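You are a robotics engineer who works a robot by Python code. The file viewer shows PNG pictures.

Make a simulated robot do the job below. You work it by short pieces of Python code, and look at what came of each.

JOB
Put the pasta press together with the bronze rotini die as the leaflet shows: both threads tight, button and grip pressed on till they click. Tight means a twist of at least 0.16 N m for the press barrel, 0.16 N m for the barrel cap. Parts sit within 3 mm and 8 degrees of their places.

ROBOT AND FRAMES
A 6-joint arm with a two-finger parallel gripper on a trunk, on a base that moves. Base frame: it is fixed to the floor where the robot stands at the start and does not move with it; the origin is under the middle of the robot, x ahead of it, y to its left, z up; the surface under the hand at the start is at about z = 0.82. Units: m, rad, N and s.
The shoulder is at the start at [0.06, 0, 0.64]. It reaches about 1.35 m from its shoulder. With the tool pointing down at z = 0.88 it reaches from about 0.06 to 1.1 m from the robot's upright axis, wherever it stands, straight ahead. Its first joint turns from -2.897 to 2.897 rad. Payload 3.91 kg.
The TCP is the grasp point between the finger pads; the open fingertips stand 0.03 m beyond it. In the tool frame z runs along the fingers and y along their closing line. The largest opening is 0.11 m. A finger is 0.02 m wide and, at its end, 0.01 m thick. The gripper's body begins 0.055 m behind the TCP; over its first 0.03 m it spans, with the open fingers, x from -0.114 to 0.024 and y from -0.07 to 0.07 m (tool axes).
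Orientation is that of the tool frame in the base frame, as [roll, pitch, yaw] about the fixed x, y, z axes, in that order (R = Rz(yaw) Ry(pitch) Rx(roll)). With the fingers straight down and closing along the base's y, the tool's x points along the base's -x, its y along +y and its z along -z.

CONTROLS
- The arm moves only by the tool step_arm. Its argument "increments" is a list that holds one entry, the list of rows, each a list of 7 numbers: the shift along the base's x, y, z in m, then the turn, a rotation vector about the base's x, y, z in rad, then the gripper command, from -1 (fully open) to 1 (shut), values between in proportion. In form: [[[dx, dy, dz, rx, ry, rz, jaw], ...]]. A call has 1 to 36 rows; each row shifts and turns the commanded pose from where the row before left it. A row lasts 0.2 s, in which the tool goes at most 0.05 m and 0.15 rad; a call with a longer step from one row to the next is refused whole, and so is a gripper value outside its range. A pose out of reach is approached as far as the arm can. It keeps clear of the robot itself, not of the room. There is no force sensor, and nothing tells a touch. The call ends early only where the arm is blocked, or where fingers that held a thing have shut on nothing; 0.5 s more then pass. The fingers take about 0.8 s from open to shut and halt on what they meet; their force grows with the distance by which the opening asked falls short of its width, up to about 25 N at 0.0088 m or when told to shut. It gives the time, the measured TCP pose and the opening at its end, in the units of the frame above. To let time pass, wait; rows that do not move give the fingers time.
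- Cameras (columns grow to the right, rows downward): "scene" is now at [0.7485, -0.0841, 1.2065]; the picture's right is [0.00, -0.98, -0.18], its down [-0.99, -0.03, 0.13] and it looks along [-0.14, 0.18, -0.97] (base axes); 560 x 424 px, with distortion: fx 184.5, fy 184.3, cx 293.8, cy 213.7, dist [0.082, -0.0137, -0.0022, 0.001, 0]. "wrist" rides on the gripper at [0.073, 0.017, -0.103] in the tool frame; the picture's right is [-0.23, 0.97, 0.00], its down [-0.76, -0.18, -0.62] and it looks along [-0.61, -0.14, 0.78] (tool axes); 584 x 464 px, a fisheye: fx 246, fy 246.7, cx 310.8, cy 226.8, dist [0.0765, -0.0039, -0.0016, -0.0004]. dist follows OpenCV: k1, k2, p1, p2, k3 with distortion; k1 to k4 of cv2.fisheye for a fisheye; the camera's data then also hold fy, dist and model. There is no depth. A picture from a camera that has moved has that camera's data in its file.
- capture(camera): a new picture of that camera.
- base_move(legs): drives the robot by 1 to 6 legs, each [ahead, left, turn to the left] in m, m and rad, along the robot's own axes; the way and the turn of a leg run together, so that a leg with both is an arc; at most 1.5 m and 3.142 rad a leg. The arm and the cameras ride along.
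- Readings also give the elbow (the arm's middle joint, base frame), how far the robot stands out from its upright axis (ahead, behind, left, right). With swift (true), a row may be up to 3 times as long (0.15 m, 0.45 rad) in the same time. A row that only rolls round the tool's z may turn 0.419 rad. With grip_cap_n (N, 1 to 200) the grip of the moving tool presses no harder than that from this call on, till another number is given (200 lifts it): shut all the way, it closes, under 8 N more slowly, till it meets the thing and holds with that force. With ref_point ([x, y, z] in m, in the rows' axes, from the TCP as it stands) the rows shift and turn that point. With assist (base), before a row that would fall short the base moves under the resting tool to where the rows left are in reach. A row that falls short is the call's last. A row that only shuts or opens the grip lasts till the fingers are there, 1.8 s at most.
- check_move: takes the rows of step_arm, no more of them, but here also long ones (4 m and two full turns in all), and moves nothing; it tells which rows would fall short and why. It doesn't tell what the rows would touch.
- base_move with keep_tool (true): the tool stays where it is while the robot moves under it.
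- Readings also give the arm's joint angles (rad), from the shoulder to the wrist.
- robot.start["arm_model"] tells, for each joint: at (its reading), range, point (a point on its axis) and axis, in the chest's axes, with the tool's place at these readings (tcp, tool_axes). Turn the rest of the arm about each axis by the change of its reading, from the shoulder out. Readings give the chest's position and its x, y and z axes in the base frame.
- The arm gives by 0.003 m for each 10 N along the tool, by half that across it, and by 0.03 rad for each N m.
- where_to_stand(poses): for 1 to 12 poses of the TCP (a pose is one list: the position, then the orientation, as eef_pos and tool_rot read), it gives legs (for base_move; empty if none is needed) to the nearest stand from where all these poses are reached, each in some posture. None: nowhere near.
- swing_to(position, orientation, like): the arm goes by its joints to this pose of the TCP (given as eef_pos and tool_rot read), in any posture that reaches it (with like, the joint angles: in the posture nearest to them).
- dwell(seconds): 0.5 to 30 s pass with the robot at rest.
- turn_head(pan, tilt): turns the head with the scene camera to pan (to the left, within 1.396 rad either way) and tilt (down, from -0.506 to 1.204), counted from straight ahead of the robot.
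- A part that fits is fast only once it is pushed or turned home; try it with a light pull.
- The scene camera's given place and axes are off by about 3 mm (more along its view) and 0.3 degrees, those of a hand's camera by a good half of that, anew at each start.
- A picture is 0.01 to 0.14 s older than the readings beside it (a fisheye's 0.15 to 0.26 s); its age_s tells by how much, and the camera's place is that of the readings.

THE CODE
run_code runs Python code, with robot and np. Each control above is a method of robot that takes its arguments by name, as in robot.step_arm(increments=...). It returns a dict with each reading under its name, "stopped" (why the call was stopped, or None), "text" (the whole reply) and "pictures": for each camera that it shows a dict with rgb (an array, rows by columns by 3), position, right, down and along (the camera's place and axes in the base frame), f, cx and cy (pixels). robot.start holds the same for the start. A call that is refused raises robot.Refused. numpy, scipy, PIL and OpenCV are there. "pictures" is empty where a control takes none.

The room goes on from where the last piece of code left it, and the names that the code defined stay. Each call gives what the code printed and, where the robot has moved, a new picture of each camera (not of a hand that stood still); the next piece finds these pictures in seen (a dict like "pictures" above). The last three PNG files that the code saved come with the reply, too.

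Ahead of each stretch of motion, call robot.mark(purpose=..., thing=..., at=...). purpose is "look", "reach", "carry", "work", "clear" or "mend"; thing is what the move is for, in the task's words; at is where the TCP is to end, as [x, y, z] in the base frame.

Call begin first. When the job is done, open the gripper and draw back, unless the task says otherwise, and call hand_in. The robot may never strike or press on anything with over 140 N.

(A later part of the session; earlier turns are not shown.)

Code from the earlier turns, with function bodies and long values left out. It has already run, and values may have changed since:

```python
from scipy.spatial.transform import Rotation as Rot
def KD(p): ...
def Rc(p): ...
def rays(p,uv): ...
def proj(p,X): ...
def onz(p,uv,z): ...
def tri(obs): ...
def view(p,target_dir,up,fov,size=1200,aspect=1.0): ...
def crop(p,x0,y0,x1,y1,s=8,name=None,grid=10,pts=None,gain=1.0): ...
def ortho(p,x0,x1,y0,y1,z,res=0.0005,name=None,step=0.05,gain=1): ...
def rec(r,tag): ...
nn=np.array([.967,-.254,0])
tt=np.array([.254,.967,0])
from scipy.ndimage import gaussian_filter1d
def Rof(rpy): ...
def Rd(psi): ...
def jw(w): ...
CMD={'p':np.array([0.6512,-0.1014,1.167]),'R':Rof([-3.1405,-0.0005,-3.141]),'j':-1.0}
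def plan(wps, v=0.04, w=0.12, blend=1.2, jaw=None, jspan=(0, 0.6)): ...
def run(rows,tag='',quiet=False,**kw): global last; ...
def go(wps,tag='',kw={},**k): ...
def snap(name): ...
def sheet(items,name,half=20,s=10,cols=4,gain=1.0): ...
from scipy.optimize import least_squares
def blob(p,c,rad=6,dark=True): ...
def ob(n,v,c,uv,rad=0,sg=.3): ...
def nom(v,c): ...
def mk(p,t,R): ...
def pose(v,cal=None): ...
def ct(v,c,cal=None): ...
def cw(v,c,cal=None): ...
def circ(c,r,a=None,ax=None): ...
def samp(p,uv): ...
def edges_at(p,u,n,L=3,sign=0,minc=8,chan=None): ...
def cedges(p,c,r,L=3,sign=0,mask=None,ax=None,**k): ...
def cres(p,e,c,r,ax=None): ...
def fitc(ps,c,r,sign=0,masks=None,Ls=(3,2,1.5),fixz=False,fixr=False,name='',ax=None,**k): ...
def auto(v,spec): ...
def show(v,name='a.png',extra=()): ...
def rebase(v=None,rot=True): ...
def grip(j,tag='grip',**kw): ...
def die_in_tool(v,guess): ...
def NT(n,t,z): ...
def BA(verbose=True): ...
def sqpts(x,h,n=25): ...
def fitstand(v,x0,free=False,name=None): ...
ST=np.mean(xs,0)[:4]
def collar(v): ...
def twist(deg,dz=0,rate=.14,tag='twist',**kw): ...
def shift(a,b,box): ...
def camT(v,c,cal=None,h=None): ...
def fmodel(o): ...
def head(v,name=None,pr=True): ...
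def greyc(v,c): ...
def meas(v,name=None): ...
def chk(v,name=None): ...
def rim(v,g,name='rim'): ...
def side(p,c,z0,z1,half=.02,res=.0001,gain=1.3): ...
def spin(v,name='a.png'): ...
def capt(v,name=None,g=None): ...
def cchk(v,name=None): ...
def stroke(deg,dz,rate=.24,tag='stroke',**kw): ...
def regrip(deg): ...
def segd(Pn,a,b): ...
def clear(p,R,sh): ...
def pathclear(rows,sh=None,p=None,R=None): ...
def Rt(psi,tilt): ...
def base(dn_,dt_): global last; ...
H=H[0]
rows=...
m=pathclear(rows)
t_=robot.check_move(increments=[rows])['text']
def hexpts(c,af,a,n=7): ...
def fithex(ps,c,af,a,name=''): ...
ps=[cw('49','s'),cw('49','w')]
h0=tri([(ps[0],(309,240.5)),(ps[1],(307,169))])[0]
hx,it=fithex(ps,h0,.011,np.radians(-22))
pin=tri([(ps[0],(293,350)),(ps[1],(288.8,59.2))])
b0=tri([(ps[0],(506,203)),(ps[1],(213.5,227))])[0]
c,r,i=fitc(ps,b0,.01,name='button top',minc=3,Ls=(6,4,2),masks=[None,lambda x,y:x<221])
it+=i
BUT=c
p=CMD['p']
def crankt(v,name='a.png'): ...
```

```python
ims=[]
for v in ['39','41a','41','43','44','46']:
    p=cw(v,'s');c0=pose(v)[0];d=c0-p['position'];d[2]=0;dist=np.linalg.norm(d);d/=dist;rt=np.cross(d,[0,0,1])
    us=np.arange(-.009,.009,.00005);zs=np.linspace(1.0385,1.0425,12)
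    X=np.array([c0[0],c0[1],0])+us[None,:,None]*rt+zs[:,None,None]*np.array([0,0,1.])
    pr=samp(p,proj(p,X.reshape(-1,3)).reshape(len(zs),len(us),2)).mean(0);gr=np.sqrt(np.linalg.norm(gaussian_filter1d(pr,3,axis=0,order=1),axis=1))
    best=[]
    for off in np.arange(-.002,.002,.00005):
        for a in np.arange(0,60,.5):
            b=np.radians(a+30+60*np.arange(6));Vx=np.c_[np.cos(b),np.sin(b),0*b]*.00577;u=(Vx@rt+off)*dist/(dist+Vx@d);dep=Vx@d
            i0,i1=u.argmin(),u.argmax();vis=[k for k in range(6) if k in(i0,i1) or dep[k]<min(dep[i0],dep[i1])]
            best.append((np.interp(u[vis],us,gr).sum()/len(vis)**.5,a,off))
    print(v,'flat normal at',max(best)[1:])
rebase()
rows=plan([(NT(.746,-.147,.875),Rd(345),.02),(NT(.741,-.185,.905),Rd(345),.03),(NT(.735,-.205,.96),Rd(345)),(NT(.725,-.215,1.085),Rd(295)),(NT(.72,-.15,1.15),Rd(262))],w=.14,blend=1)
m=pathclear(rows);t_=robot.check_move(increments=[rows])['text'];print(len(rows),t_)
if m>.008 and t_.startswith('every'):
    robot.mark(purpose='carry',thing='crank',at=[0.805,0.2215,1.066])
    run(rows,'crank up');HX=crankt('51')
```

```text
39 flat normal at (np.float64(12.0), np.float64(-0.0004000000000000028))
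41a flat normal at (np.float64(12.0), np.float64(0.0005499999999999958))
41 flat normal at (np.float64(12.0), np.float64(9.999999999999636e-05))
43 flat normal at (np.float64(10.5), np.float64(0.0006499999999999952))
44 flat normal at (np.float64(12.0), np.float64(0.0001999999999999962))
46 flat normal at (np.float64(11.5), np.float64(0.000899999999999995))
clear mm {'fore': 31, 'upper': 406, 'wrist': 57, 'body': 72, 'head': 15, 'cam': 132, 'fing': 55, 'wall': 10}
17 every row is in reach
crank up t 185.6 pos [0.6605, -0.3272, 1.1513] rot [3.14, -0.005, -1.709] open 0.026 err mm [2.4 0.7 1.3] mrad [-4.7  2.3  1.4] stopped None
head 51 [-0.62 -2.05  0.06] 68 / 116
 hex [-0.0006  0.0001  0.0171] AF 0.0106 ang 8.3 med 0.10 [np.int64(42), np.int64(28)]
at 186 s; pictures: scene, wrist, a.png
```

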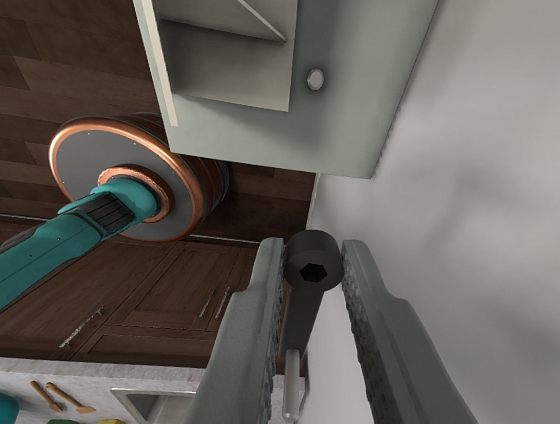

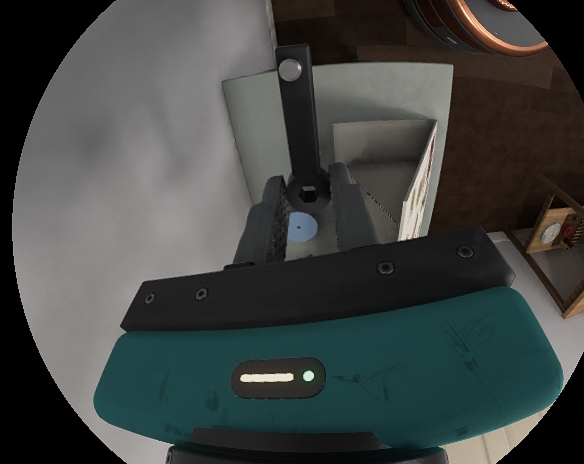

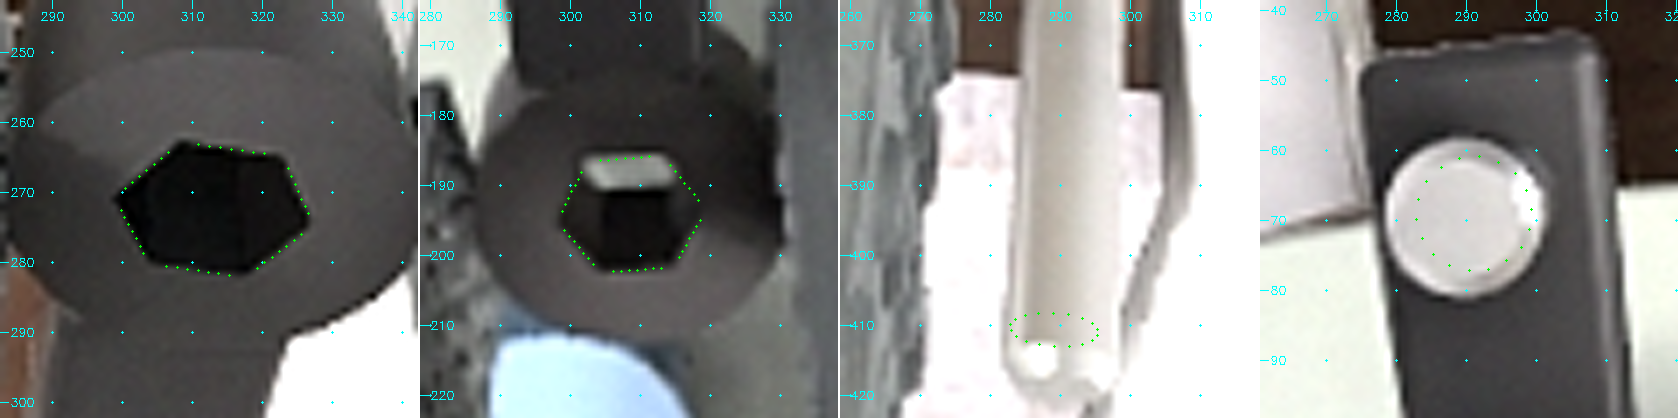

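```python
base(0,.50)
snap('52');head('52');x=fitstand('52',ST)
ps=[cw('52','s'),cw('52','w')]
sheet([(p,proj(p,(x[0],x[1],1.035))[0],proj(p,np.r_[circ((x[0],x[1],1.0605),.003)[::4],circ((x[0],x[1],1.007),.031)])) for p in ps],'a.png',55,8,2,gain=1.2)
```

```text
time: 188.5
eef_pos: [0.7827, 0.1656, 1.1507]
tool_rot: [-3.141, -0.005, -1.7]
opening: 0.026
joint angles: [-0.258, 0.326, 0.0, 1.005, -0.003, 1.808, -1.169]
elbow: [0.2767, 0.0254, 1.1846]
robot x, y, heading: [-0.013, -0.042, 0.015]
stands out: [0.854, 0.305, 0.306, 0.305]
chest position: [0.051, -0.0354, 0.6389]
chest axes: [[0.9999, 0.0138, -0.0044], [-0.0139, 0.9999, -0.0014], [0.0044, 0.0014, 1.0]]
head pan, tilt: [0.042, 0.538]
head 52 [-0.9  -2.17  0.11] 72 / 116
stand 52 [0.8054 0.2203 0.8369] yaw -15.00 [0.0738 0.0741] med 0.17 [array([12, 25, 25, 25]), array([25, 25,  2, 16])]
at 189 s; pictures: scene, wrist, a.png
```

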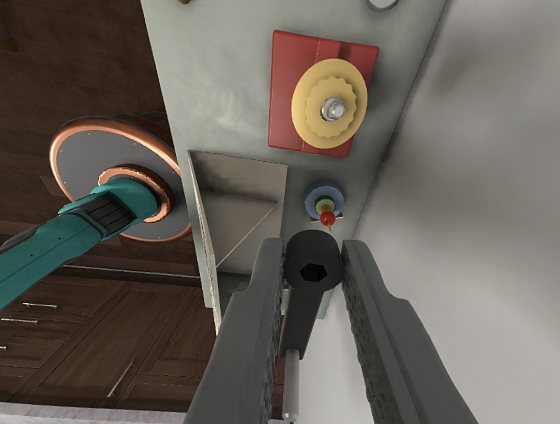

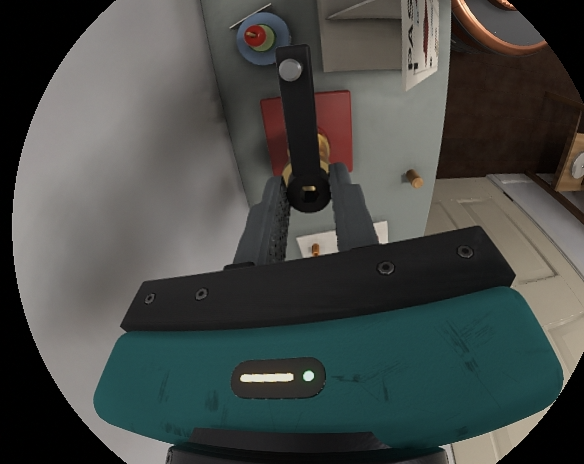

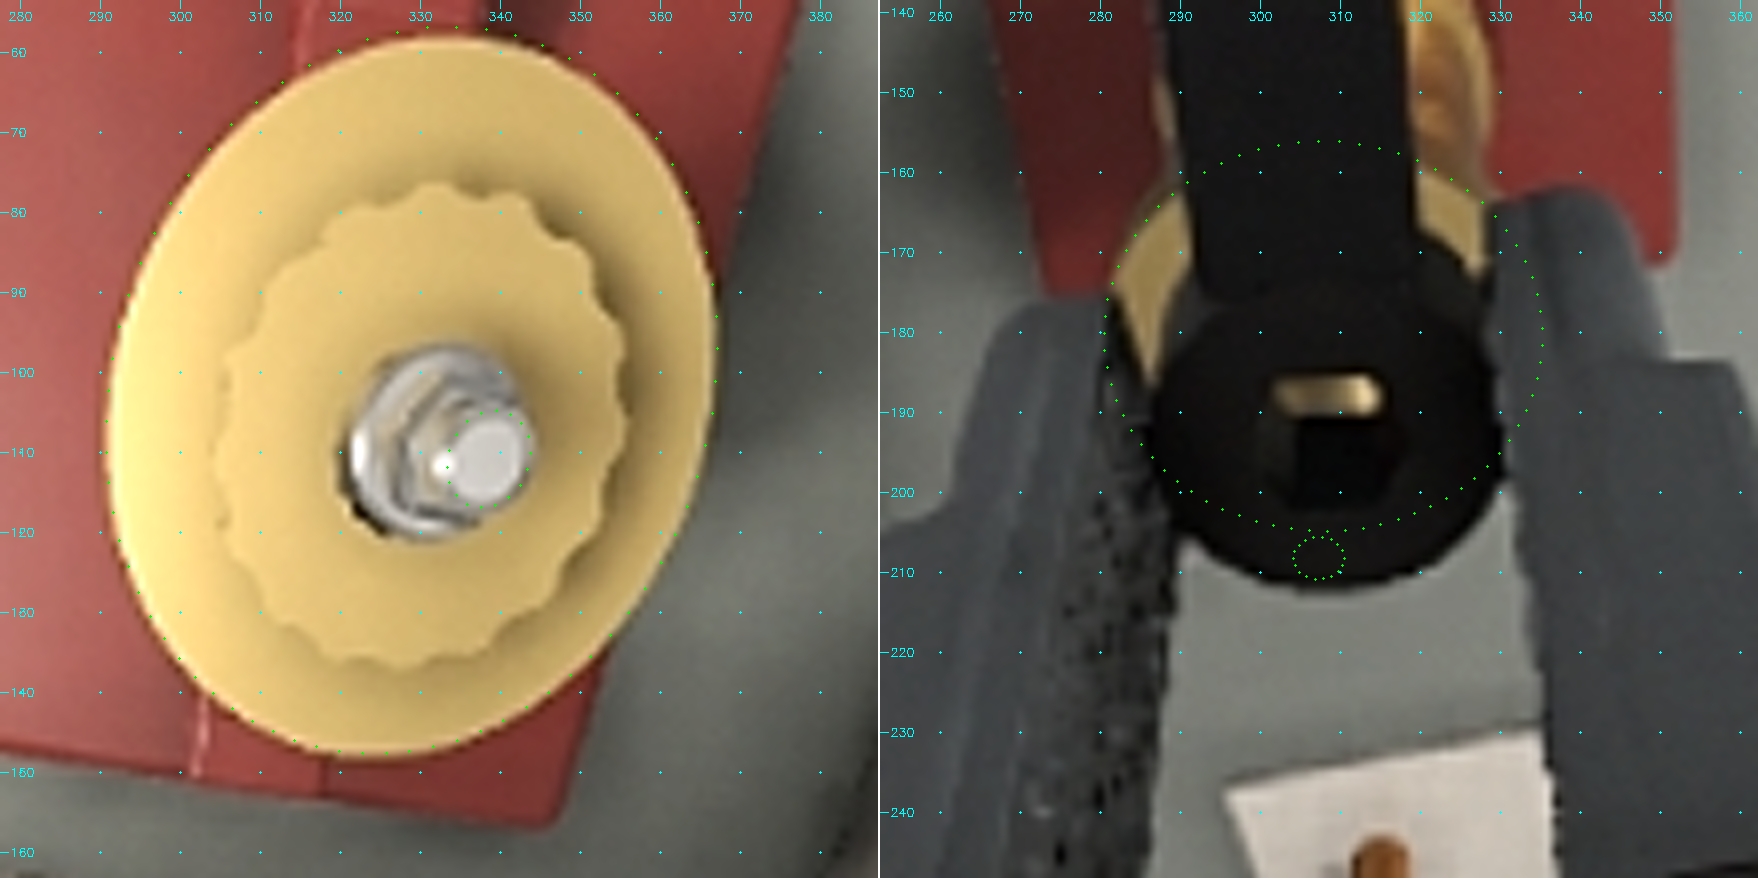

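```python
zc=x[2]+.171
cc,r,_=fitc(ps[:1],(x[0],x[1],zc),.031,name='cap',fixz=True)
tc,r,_=fitc(ps[:1],onz(ps[0],(338.5,111.2),zc+.054)[0],.0035,name='tip',fixz=True,chan=(-1,0,1),minc=3,masks=[lambda x,y:x>335],fixr=True)
t2=onz(ps[0],(338.6,111.2),zc+.054)[0];print(tc-cc,t2-cc);TOFF=(tc+t2)/2-cc
HXo=np.array([-.00065,.0001,.0171]);Rg=Rd(259.5);tip=cc+TOFF
rebase('52');tg=tip-Rg.apply(HXo)
rows=plan([((tg[0],tg[1],1.128),Rg,.02),((tg[0],tg[1],1.112),Rg,.008)],blend=.8);pathclear(rows)
run(rows,'crank over tip')
snap('53');head('53');x=fitstand('53',ST);ps=[cw('53','s'),cw('53','w')];p,R=pose('53')
cc,r,it=fitc(ps,(x[0],x[1],x[2]+.171),.031,name='cap',masks=[lambda x,y:y<222,lambda x,y:(y<165)&((x<284)|(x>322))])
print('tip pred',cc+TOFF,'hub',p+R.apply(HXo+[0,0,.014]))
sheet([(q,proj(q,cc+[0,0,.02])[0],proj(q,np.r_[circ(cc+TOFF,.0027)[::4],circ(cc,.031)])) for q in ps],'a.png',50,9,2,gain=1.2)
```

```text
cap c [0.8052 0.2198 1.0079] r 0.0307 med px 0.09 [72]
tip c [0.805  0.2203 1.0619] r 0.0035 med px 0.12 [40]
[-0.0002  0.0005  0.054 ] [-0.0001  0.0004  0.054 ]
clear mm {'fore': 144, 'upper': 268, 'wrist': 143, 'body': 107, 'head': 120, 'cam': 109, 'fing': 51, 'wall': 82}
crank over tip t 190.3 pos [0.8043, 0.2212, 1.1135] rot [3.138, 0.003, -1.75] open 0.026 err mm [-0.8  1.5  1.5] mrad [3.6 3.  4.1] stopped None
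head 53 [-0.03 -2.23  0.47] 65 / 116
stand 53 [0.8052 0.2231 0.8379] yaw -15.04 [0.0738 0.0741] med 0.31 [array([18, 25, 25,  3]), array([25, 25,  5, 16])]
cap c [0.8048 0.222  1.0061] r 0.0311 med px 0.13 [72, 37]
tip pred [0.8047 0.2225 1.0601] hub [0.8042 0.222  1.0824]
at 190 s; pictures: scene, wrist, a.png
```

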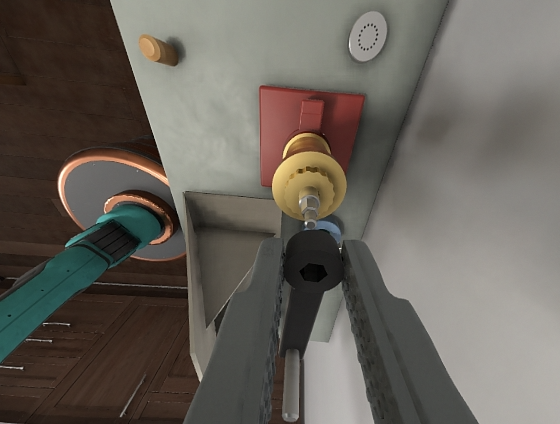

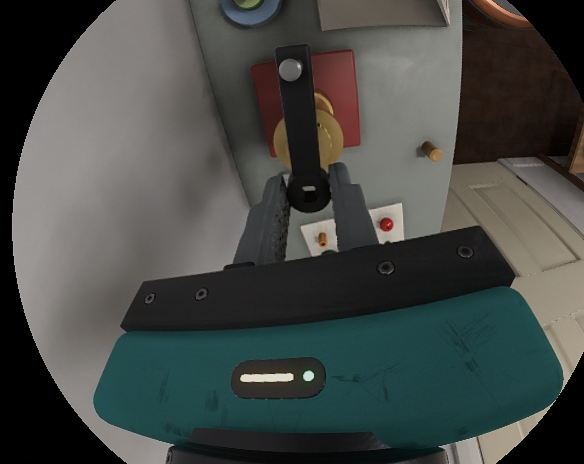

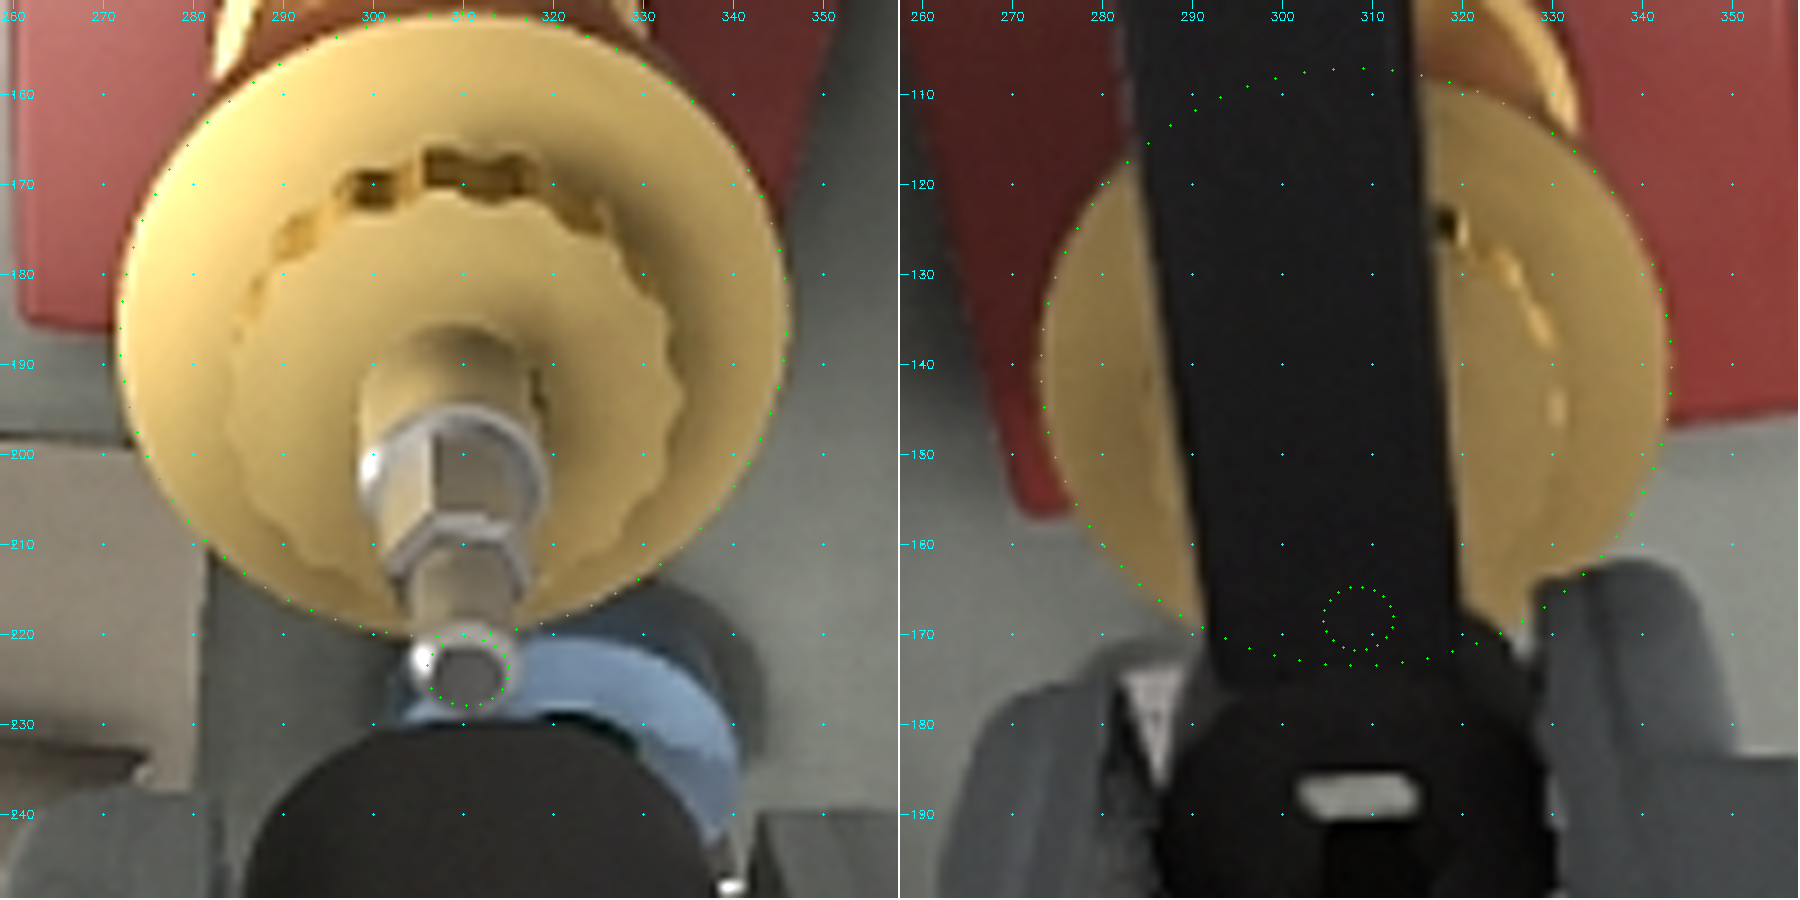

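```python
rebase('53',rot=False);p=CMD['p'].copy();Rn=Rot.from_rotvec([-.002,-.0015,-.002])*CMD['R']
go([(p+[.0005,.0005,-.016],Rn,.008),(p+[.0005,.0005,-.032],Rn,.005)],'hub on tip',blend=.6)
def hubchk(v):
    snap(v);head(v);ps=[cw(v,'s'),cw(v,'w')];p,R=pose(v)
    c,r,it=fitc(ps,cc,.031,name='cap',masks=[lambda x,y:y<228,lambda x,y:(y<163)&((x<282)|(x>322))],Ls=(4,2,1.5))
    hb=p+R.apply(HXo+[0,0,.014]);print('tip pred',c+TOFF,'tip-hub bottom mm',(c+TOFF-hb)*1e3)
    sheet([(q,proj(q,c+TOFF)[0],proj(q,circ(c+TOFF,.0027)[::4])) for q in ps],'a.png',30,14,2,gain=2.2);return c+TOFF-hb
e=hubchk('54')
```

```text
hub on tip t 192.4 pos [0.8035, 0.2198, 1.0804] rot [3.141, 0.002, -1.756] open 0.026 err mm [-1.3 -1.9 -1.1] mrad [4.1 1.7 0.1] stopped None
head 54 [-1.14 -1.81  0.07] 65 / 116
cap c [0.804  0.2201 1.0058] r 0.0310 med px 0.20 [48, 30]
tip pred [0.8038 0.2205 1.0598] tip-hub bottom mm [ 0.3275 -0.0041 10.4945]
at 192 s; pictures: scene, wrist, a.png
```

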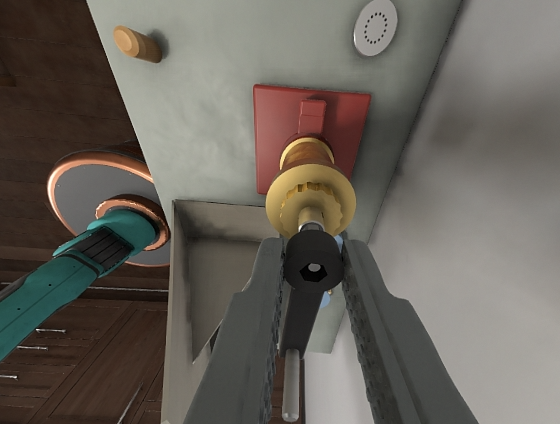

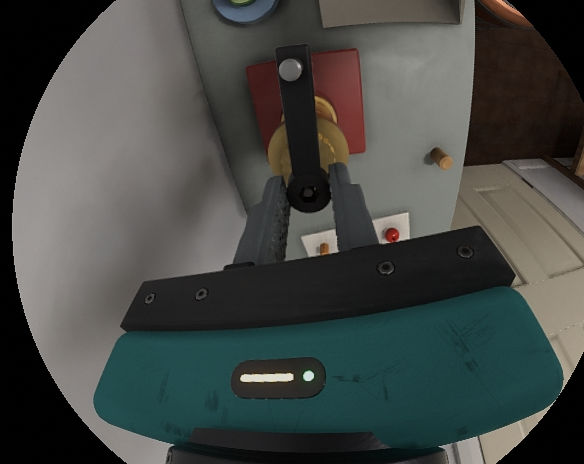

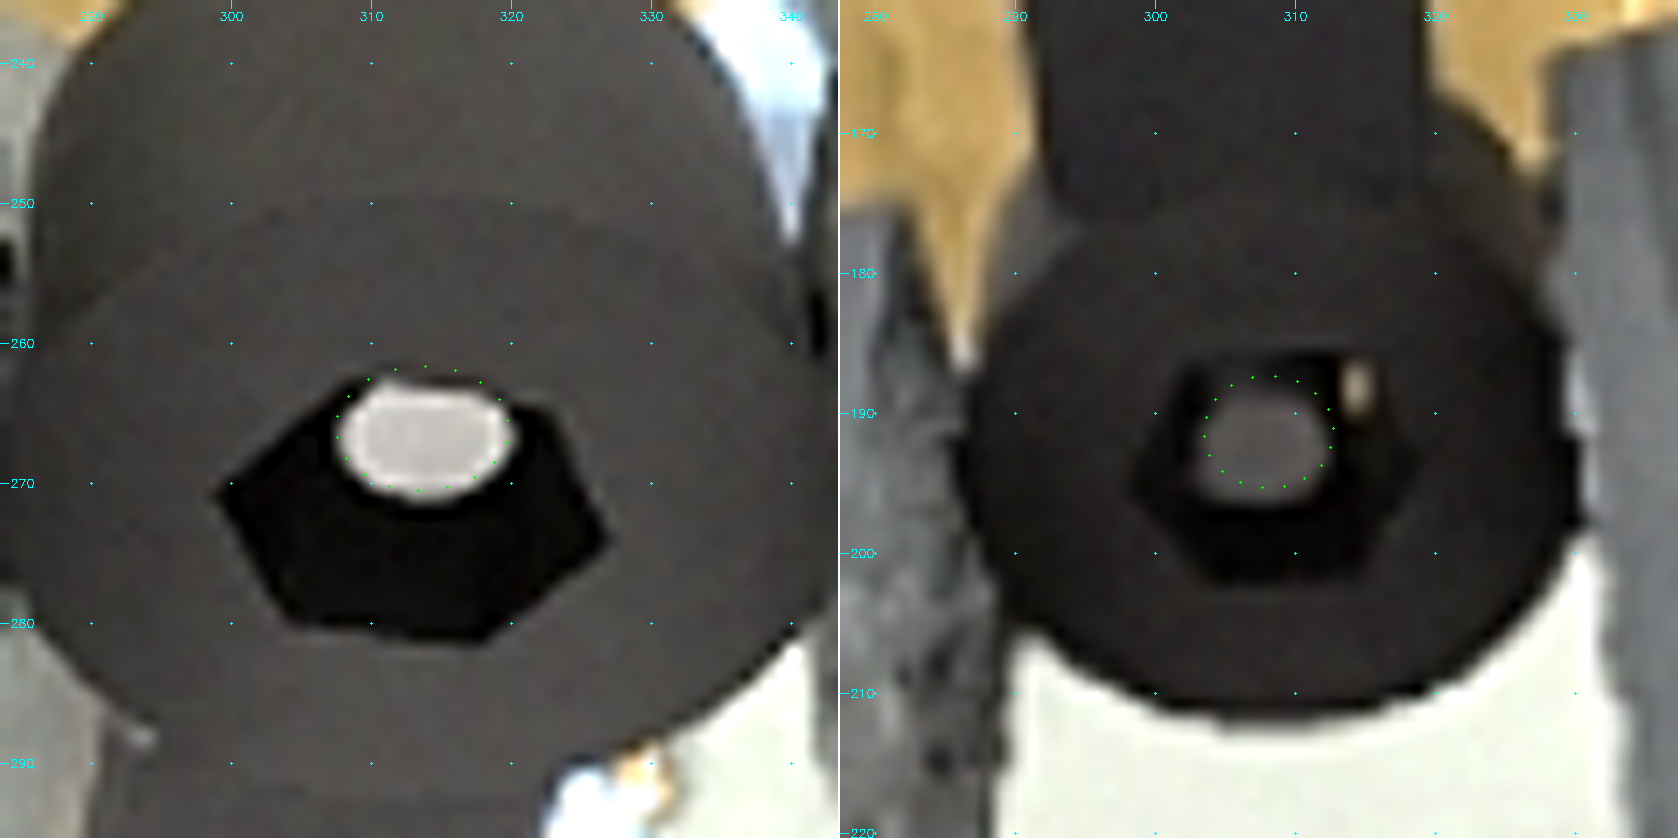

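```python
rebase('54',rot=False);p=CMD['p'].copy()
go([(p+[.0003,0,-.006],None,.003)],'enter hex',blend=.5)
if last['dp'][2]<.0025:
    go([(p+[.0003,0,-.0168],None,.004)],'seat crank',blend=.5)
e=hubchk('55')
```

```text
enter hex t 193.5 pos [0.8059, 0.2213, 1.0761] rot [3.141, 0.002, -1.756] open 0.026 err mm [2.1 1.5 1.7] mrad [4.1 1.7 0.1] stopped None
seat crank t 194.6 pos [0.8051, 0.2229, 1.0667] rot [-3.14, 0.002, -1.756] open 0.026 err mm [1.3 3.1 3.1] mrad [ 3.7 -0.4  0.1] stopped None
head 55 [ 1.27 -1.96  0.72] 59 / 116
cap c [0.805  0.2223 1.007 ] r 0.0311 med px 0.10 [40, 25]
tip pred [0.8049 0.2228 1.061 ] tip-hub bottom mm [-0.2828 -0.8106 25.4296]
at 195 s; pictures: scene, wrist, a.png
```

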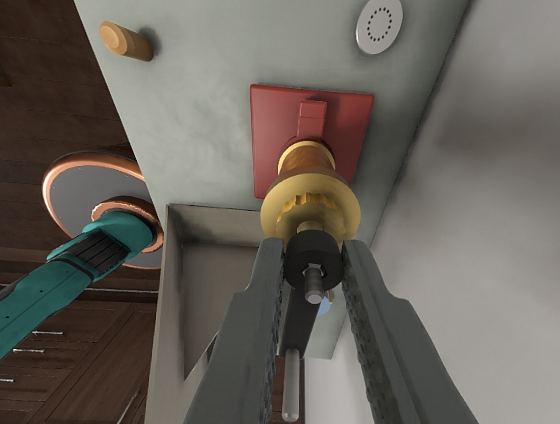

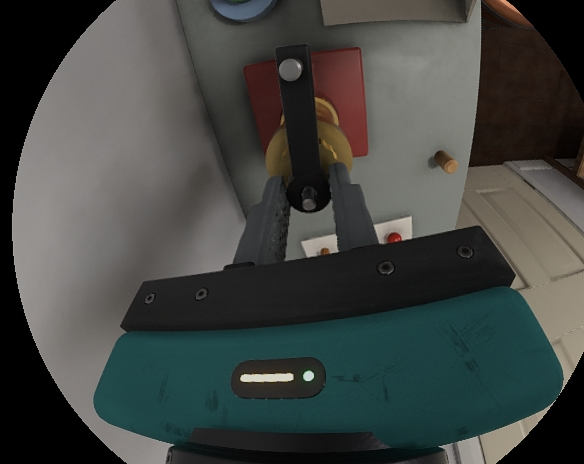

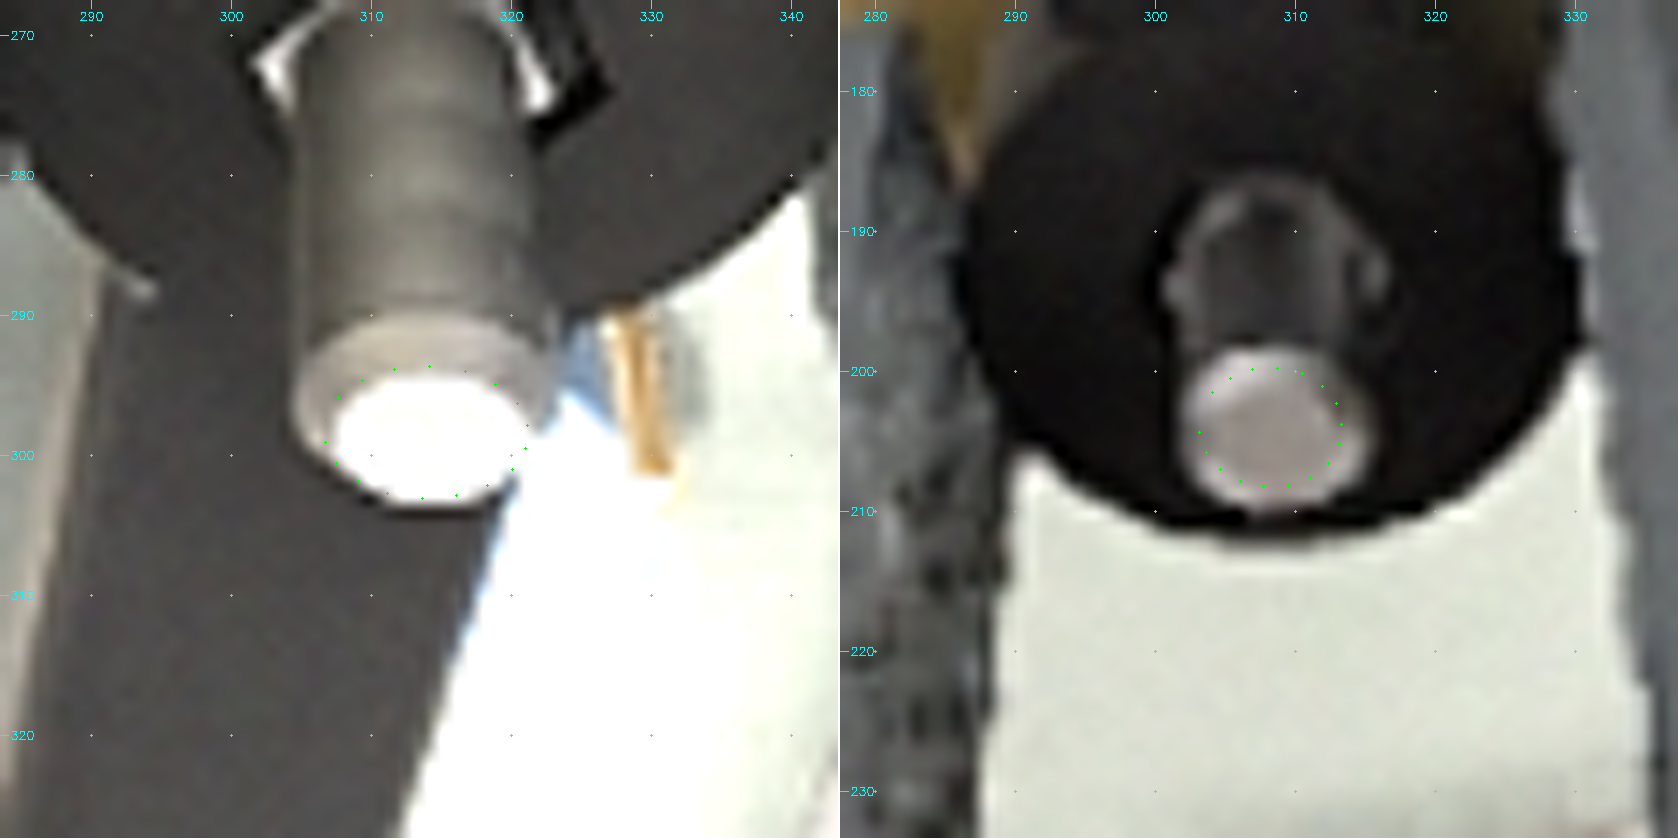

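```python
robot.mark(purpose='clear',thing='crank',at=[0.80,0.215,1.15])
grip(jw(.044),'release')
rebase()
go([((.8045,.2215,1.11),Rd(260),.03),((.806,.20,1.15),Rd(266))],'up',blend=.9,jaw=jw(.046))
snap('56');head('56');x=fitstand('56',ST)
for b in [(0,-.54),(.1,-.54),(.1,-.65),(.2,-.65)]:
    sh=NT(*b,.64)+[.0625,0,0]
    for tl in (0,10,15,20,25):
        res=[]
        for psi in range(250,300,5):
            R=Rt(psi,tl);o=clear(np.array([.6854,-.2429,.826])-R.as_matrix()[:,2]*.0293,R,sh);res.append((int(min(o.values())*1e3),psi,int(o['fore']*1e3),int(o['head']*1e3),int(o['wrist']*1e3)))
        print(b,tl,max(res))
```

```text
release t 195.2 pos [0.8051, 0.2226, 1.0633] rot [3.141, 0.002, -1.756] open 0.044 err mm [ 1.3  2.8 -0.3] mrad [4.1 1.7 0.1] stopped None
up t 196.6 pos [0.8074, 0.1994, 1.1502] rot [3.141, 0.001, -1.639] open 0.047 err mm [ 1.4 -0.6  0.2] mrad [1.  0.5 1.6] stopped None
head 56 [ 0.47 -1.97  0.14] 71 / 116
stand 56 [0.8056 0.2222 0.8397] yaw -14.93 [0.0738 0.0741] med 0.30 [array([19, 25, 25,  6]), array([25, 25,  6, 25])]
(0, -0.54) 0 (-42, 295, -42, 0, 30)
(0, -0.54) 10 (-7, 295, -7, 0, 55)
(0, -0.54) 15 (10, 280, 10, 12, 57)
(0, -0.54) 20 (25, 265, 25, 27, 53)
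(0, -0.54) 25 (32, 260, 41, 32, 59)
(0.1, -0.54) 0 (-37, 295, -37, 0, 30)
(0.1, -0.54) 10 (-2, 295, -2, 0, 55)
(0.1, -0.54) 15 (14, 275, 14, 17, 52)
(0.1, -0.54) 20 (27, 265, 29, 27, 53)
(0.1, -0.54) 25 (32, 260, 44, 32, 59)
(0.1, -0.65) 0 (-27, 295, -27, 0, 30)
(0.1, -0.65) 10 (7, 280, 7, 11, 47)
(0.1, -0.65) 15 (21, 270, 21, 21, 48)
(0.1, -0.65) 20 (31, 260, 33, 31, 47)
(0.1, -0.65) 25 (32, 260, 50, 32, 59)
(0.2, -0.65) 0 (-20, 295, -20, 0, 30)
(0.2, -0.65) 10 (12, 275, 12, 15, 44)
(0.2, -0.65) 15 (24, 265, 24, 25, 43)
(0.2, -0.65) 20 (31, 260, 37, 31, 47)
(0.2, -0.65) 25 (32, 260, 53, 32, 59)
at 197 s; pictures: scene, wrist
```

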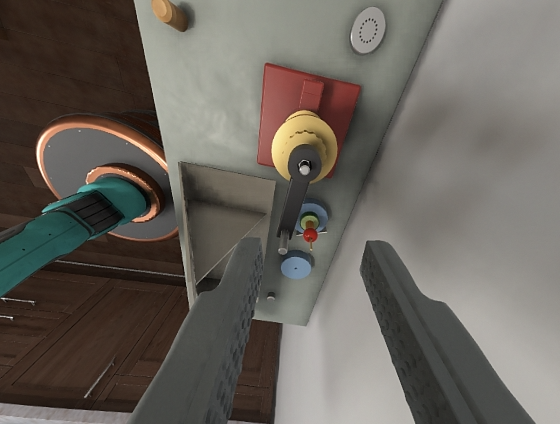

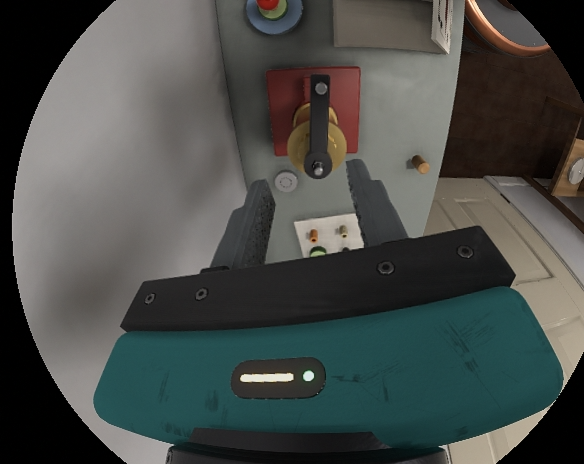

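```python
RB=Rt(265,20);zb=RB.as_matrix()[:,2];xb=RB.as_matrix()[:,0]
def btcp(c,ztip): return np.array([c[0],c[1],ztip])-xb*np.array([1,1,0])*.0018-zb*.0293
robot.mark(purpose='reach',thing='button',at=[float(a) for a in btcp(BUT,.826)])
base(0,-.51)
snap('57');head('57');ps=[cw('57','s'),cw('57','w')]
c,r,it=fitc(ps,BUT-[0,0,.002],.012,name='button',sign=-1,minc=3,Ls=(5,3,2),fixz=True);B57=c
sheet(it,'a.png',25,10,2)
g_=btcp(c,.826)
rows=plan([(g_+nn*.028-tt*.02+[0,0,.17],RB),(g_+nn*.012+[0,0,.06],RB,.035),(g_+[0,0,.024],RB,.015)],blend=.9,jaw=jw(.042))
m=pathclear(rows);t_=robot.check_move(increments=[rows])['text'];print(len(rows),t_)
if m>.012 and t_.startswith('every') and np.linalg.norm((c-BUT)[:2])<.008:
    run(rows,'over button');snap('58');head('58');ps=[cw('58','s'),cw('58','w')]
    c,r,it=fitc(ps,(c[0],c[1],.8385),.009,name='button top',minc=2,Ls=(5,3,2))
    sheet(it,'b.png',40,10,2,gain=1.5)
```

```text
time: 199.7
eef_pos: [0.6739, -0.302, 1.1512]
tool_rot: [3.141, -0.002, -1.649]
opening: 0.047
joint angles: [-0.288, 0.398, 0.0, 0.901, -0.002, 1.84, -1.197]
elbow: [0.1771, -0.4553, 1.1689]
robot x, y, heading: [-0.1459, -0.529, 0.01]
stands out: [0.879, 0.305, 0.337, 0.305]
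chest position: [-0.0808, -0.5304, 0.6391]
chest axes: [[1.0, 0.0069, -0.0047], [-0.0069, 1.0, -0.0013], [0.0047, 0.0013, 1.0]]
head pan, tilt: [0.042, 0.538]
head 57 [ 0.2  -1.61 -0.06] 67 / 116
button c [ 0.6838 -0.2428  0.8372] r 0.0117 med px 0.29 [72, 72]
clear mm {'fore': 20, 'upper': 391, 'wrist': 44, 'body': 40, 'head': 32, 'cam': 67, 'fing': 35, 'wall': 47}
11 every row is in reach
over button t 202.4 pos [0.6831, -0.2501, 0.8776] rot [3.138, 0.348, -1.658] open 0.0439 err mm [0.  1.  0.1] mrad [-0.8  3.5  1.3] stopped None
head 58 [ 0.11 -2.18  0.14] 68 / 116
button top c [ 0.6843 -0.2436  0.8389] r 0.0093 med px 0.53 [72, 72]
at 202 s; pictures: scene, wrist, a.png, b.png
```

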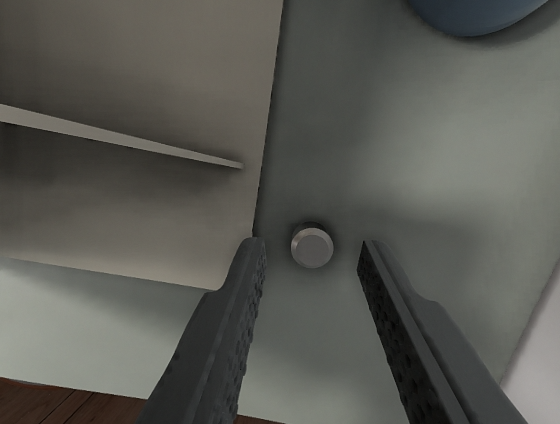

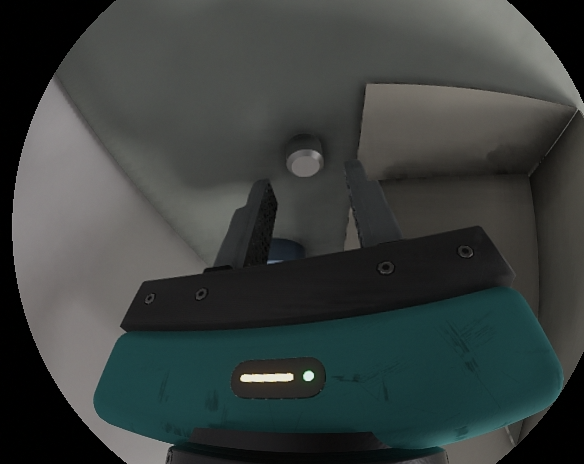

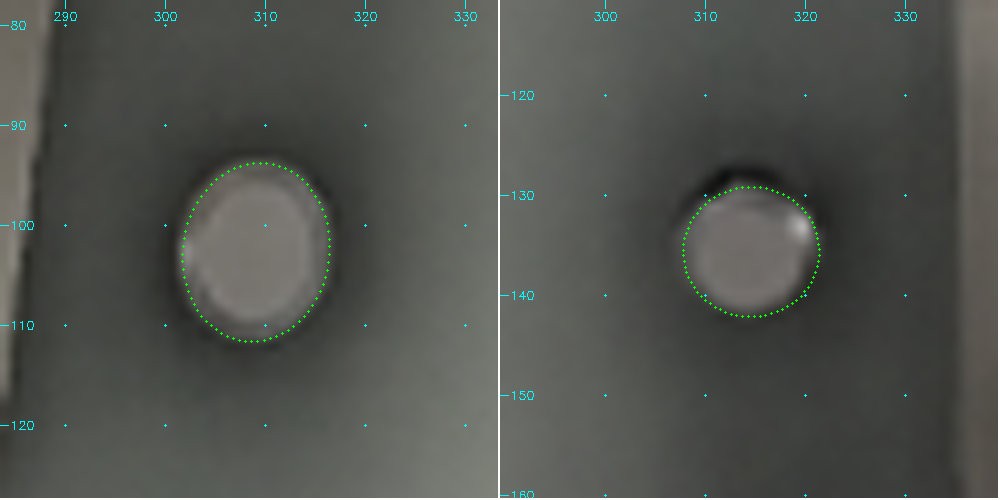

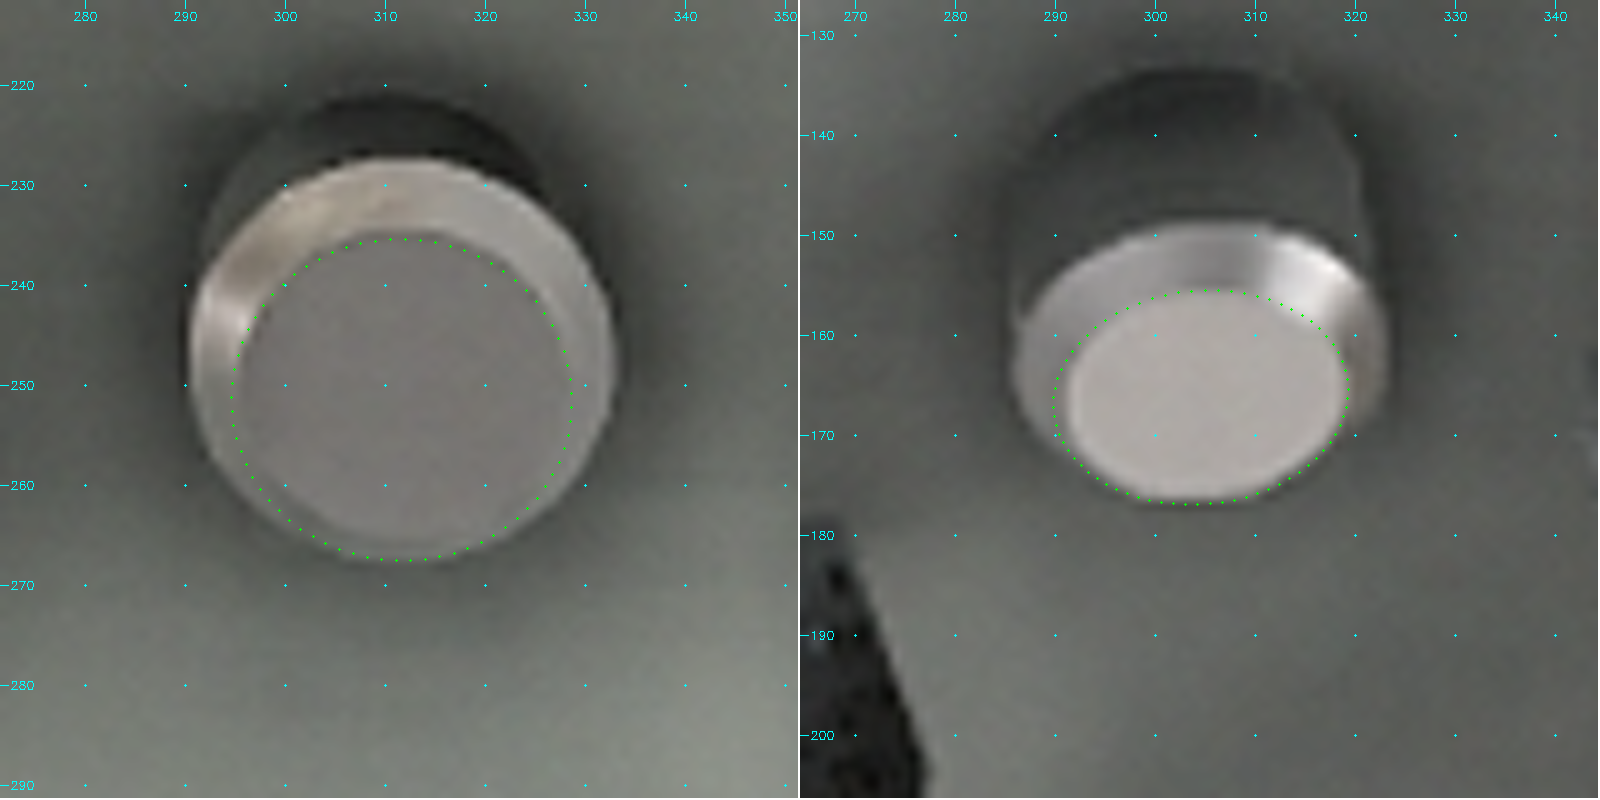

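```python
rebase('58',rot=False);g_=btcp((.6843,-.2433),.8263);print(g_-CMD['p'])
go([(g_,None,.011)],'at button',blend=.7,jaw=jw(.038))
grip(1)
AXB=RB.inv().apply([0,0,1.])
def butt(v,g,name='a.png',Ls=(5,3,1.5)):
    snap(v);head(v);ps=[ct(v,'s'),ct(v,'w')]
    c,r,it=fitc(ps,g,.012,name='button edge (tool)',minc=2,Ls=Ls,ax=AXB,fixr=True,masks=[lambda x,y:y<y.mean()+8,lambda x,y:y<y.mean()+2])
    c2,r2,i=fitc(ps,c+AXB*.003,.009,name='button top (tool)',minc=1.5,Ls=(2,1.2),ax=AXB)
    sheet([(p,proj(p,c)[0],proj(p,np.r_[circ(c,.012,ax=AXB)[::2],circ(c2,r2,ax=AXB)[::2],circ(c2-AXB*.018,.012,ax=AXB)[::2]])) for p in ps],name,45,9,2,gain=1.5)
    return c,c2
BE,BT=butt('59',Rof(last['tool_rot']).inv().apply(np.array([.6843,-.2433,.8357])-last['eef_pos'])*[1,0,1])
```

```text
[ 0.0005 -0.0015 -0.0238]
at button t 203.7 pos [0.6835, -0.2531, 0.8538] rot [-3.137, 0.347, -1.657] open 0.0391 err mm [-0.1 -1.5 -0. ] mrad [-2.4 -4.1 -0.5] stopped None
grip t 204.3 pos [0.684, -0.254, 0.8528] rot [-3.137, 0.347, -1.657] open 0.0227 err mm [ 0.4 -2.4 -1. ] mrad [-2.4 -4.1 -0.5] stopped None
head 59 [-0.82 -1.83  0.43] 63 / 116
button edge (tool) c [-0.0036  0.0001  0.0191] r 0.0120 med px 0.26 [42, 36]
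button top (tool) c [-0.0047  0.0001  0.0162] r 0.0090 med px 0.16 [68, 72]
at 204 s; pictures: scene, wrist, a.png
```

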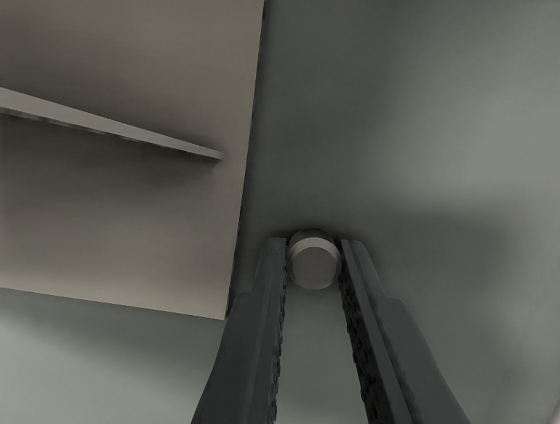

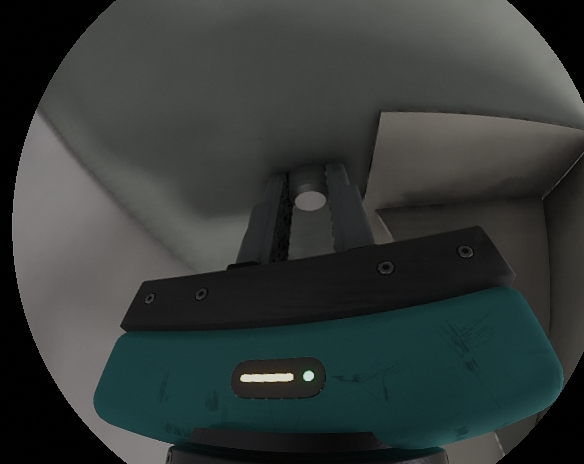

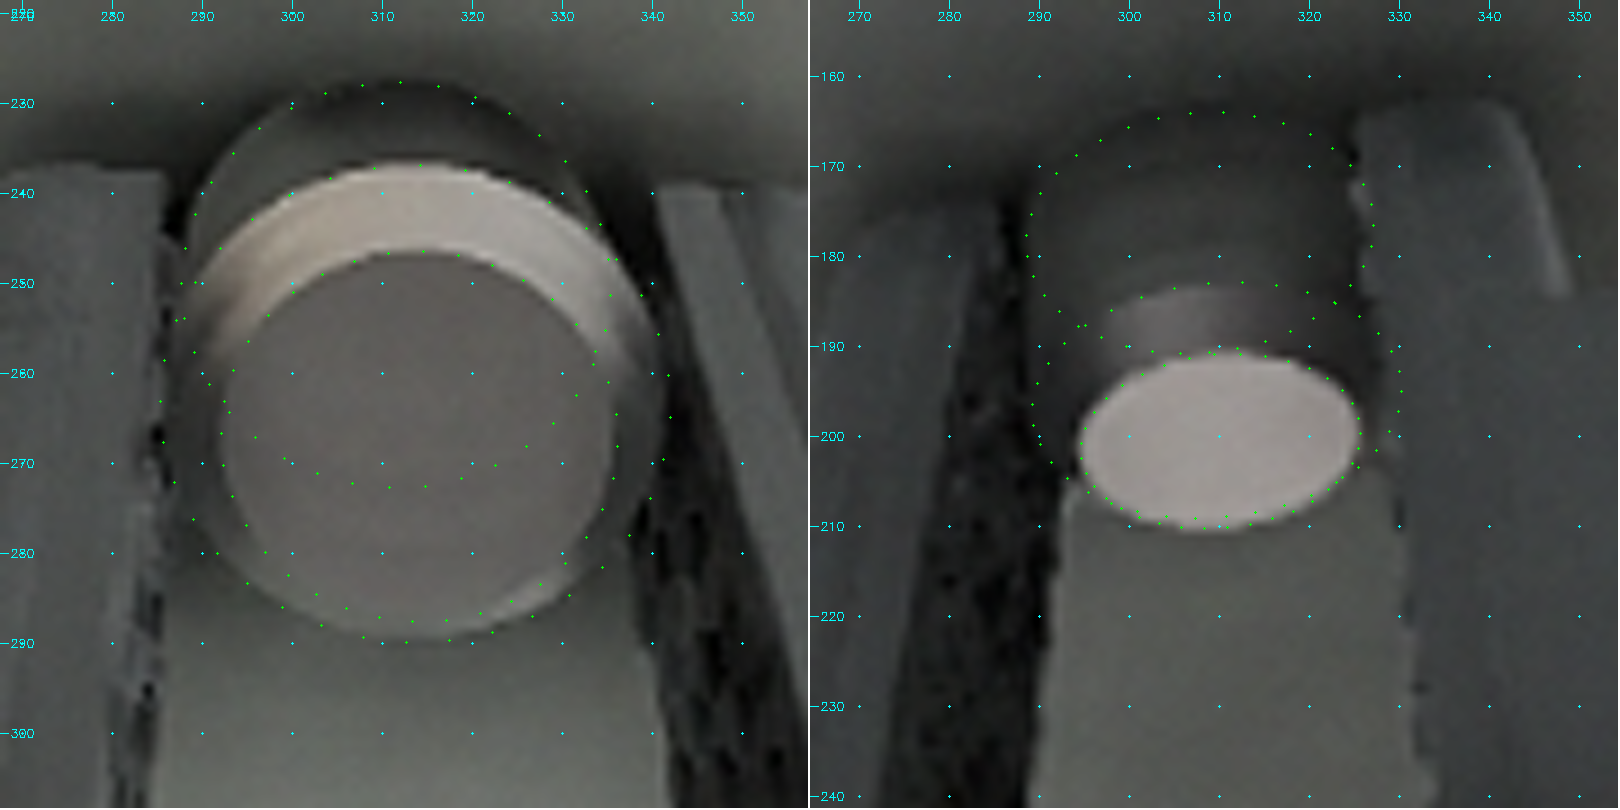

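```python
rebase();g_=CMD['p'].copy()
rows=plan([(g_+nn*.004+[0,0,.03],RB,.025),(g_+nn*.028-tt*.015+[0,0,.15],RB),(g_+nn*.02+[0,0,.295],RB)],blend=1)
m=pathclear(rows)
BB=BT-AXB*.018
if m>.012:
    robot.mark(purpose='carry',thing='button',at=[float(a) for a in np.array([.805,.2215,1.0485])-RB.apply(BB)])
    run(rows,'button up')
    base(0,.47)
    BE,BT=butt('60',BE,Ls=(3,2,1.5));x=fitstand('60',ST)
    ps=[cw('60','s'),cw('60','w')]
    sheet([(p,proj(p,(x[0],x[1],1.045))[0],proj(p,np.r_[circ((x[0],x[1],1.0605),.003)[::4],circ((x[0],x[1],1.007),.031),circ((x[0],x[1],1.0485),.013)[::2]])) for p in ps],'b.png',45,10,2,gain=1.2)
```

```text
clear mm {'fore': 25, 'upper': 379, 'wrist': 49, 'body': 41, 'head': 28, 'cam': 68, 'fing': 36, 'wall': 44}
button up t 207.0 pos [0.7027, -0.2569, 1.1508] rot [3.138, 0.354, -1.659] open 0.0227 err mm [-0.6  2.2  3. ] mrad [5.2 2.9 0.3] stopped None
time: 210.0
eef_pos: [0.8302, 0.1811, 1.1493]
tool_rot: [3.136, 0.353, -1.671]
opening: 0.0227
joint angles: [-0.248, 0.422, 0.0, 0.888, 0.339, 1.7, -1.162]
elbow: [0.316, -0.0185, 1.1638]
robot x, y, heading: [-0.0199, -0.0882, -0.001]
stands out: [0.906, 0.305, 0.342, 0.305]
chest position: [0.0419, -0.0874, 0.6388]
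chest axes: [[1.0, -0.0027, -0.0048], [0.0027, 1.0, -0.0011], [0.0048, 0.0011, 1.0]]
head pan, tilt: [0.042, 0.538]
head 60 [ 1.72 -1.81  0.85] 65 / 116
button edge (tool) c [-0.0037 -0.0003  0.019 ] r 0.0120 med px 0.25 [42, 34]
button top (tool) c [-0.0048 -0.0001  0.0163] r 0.0089 med px 0.13 [69, 70]
stand 60 [0.805  0.2222 0.8355] yaw -15.28 [0.0738 0.0741] med 0.20 [array([25, 10, 25, 17]), array([25, 22,  8, 15])]
at 210 s; pictures: scene, wrist, a.png, b.png
```

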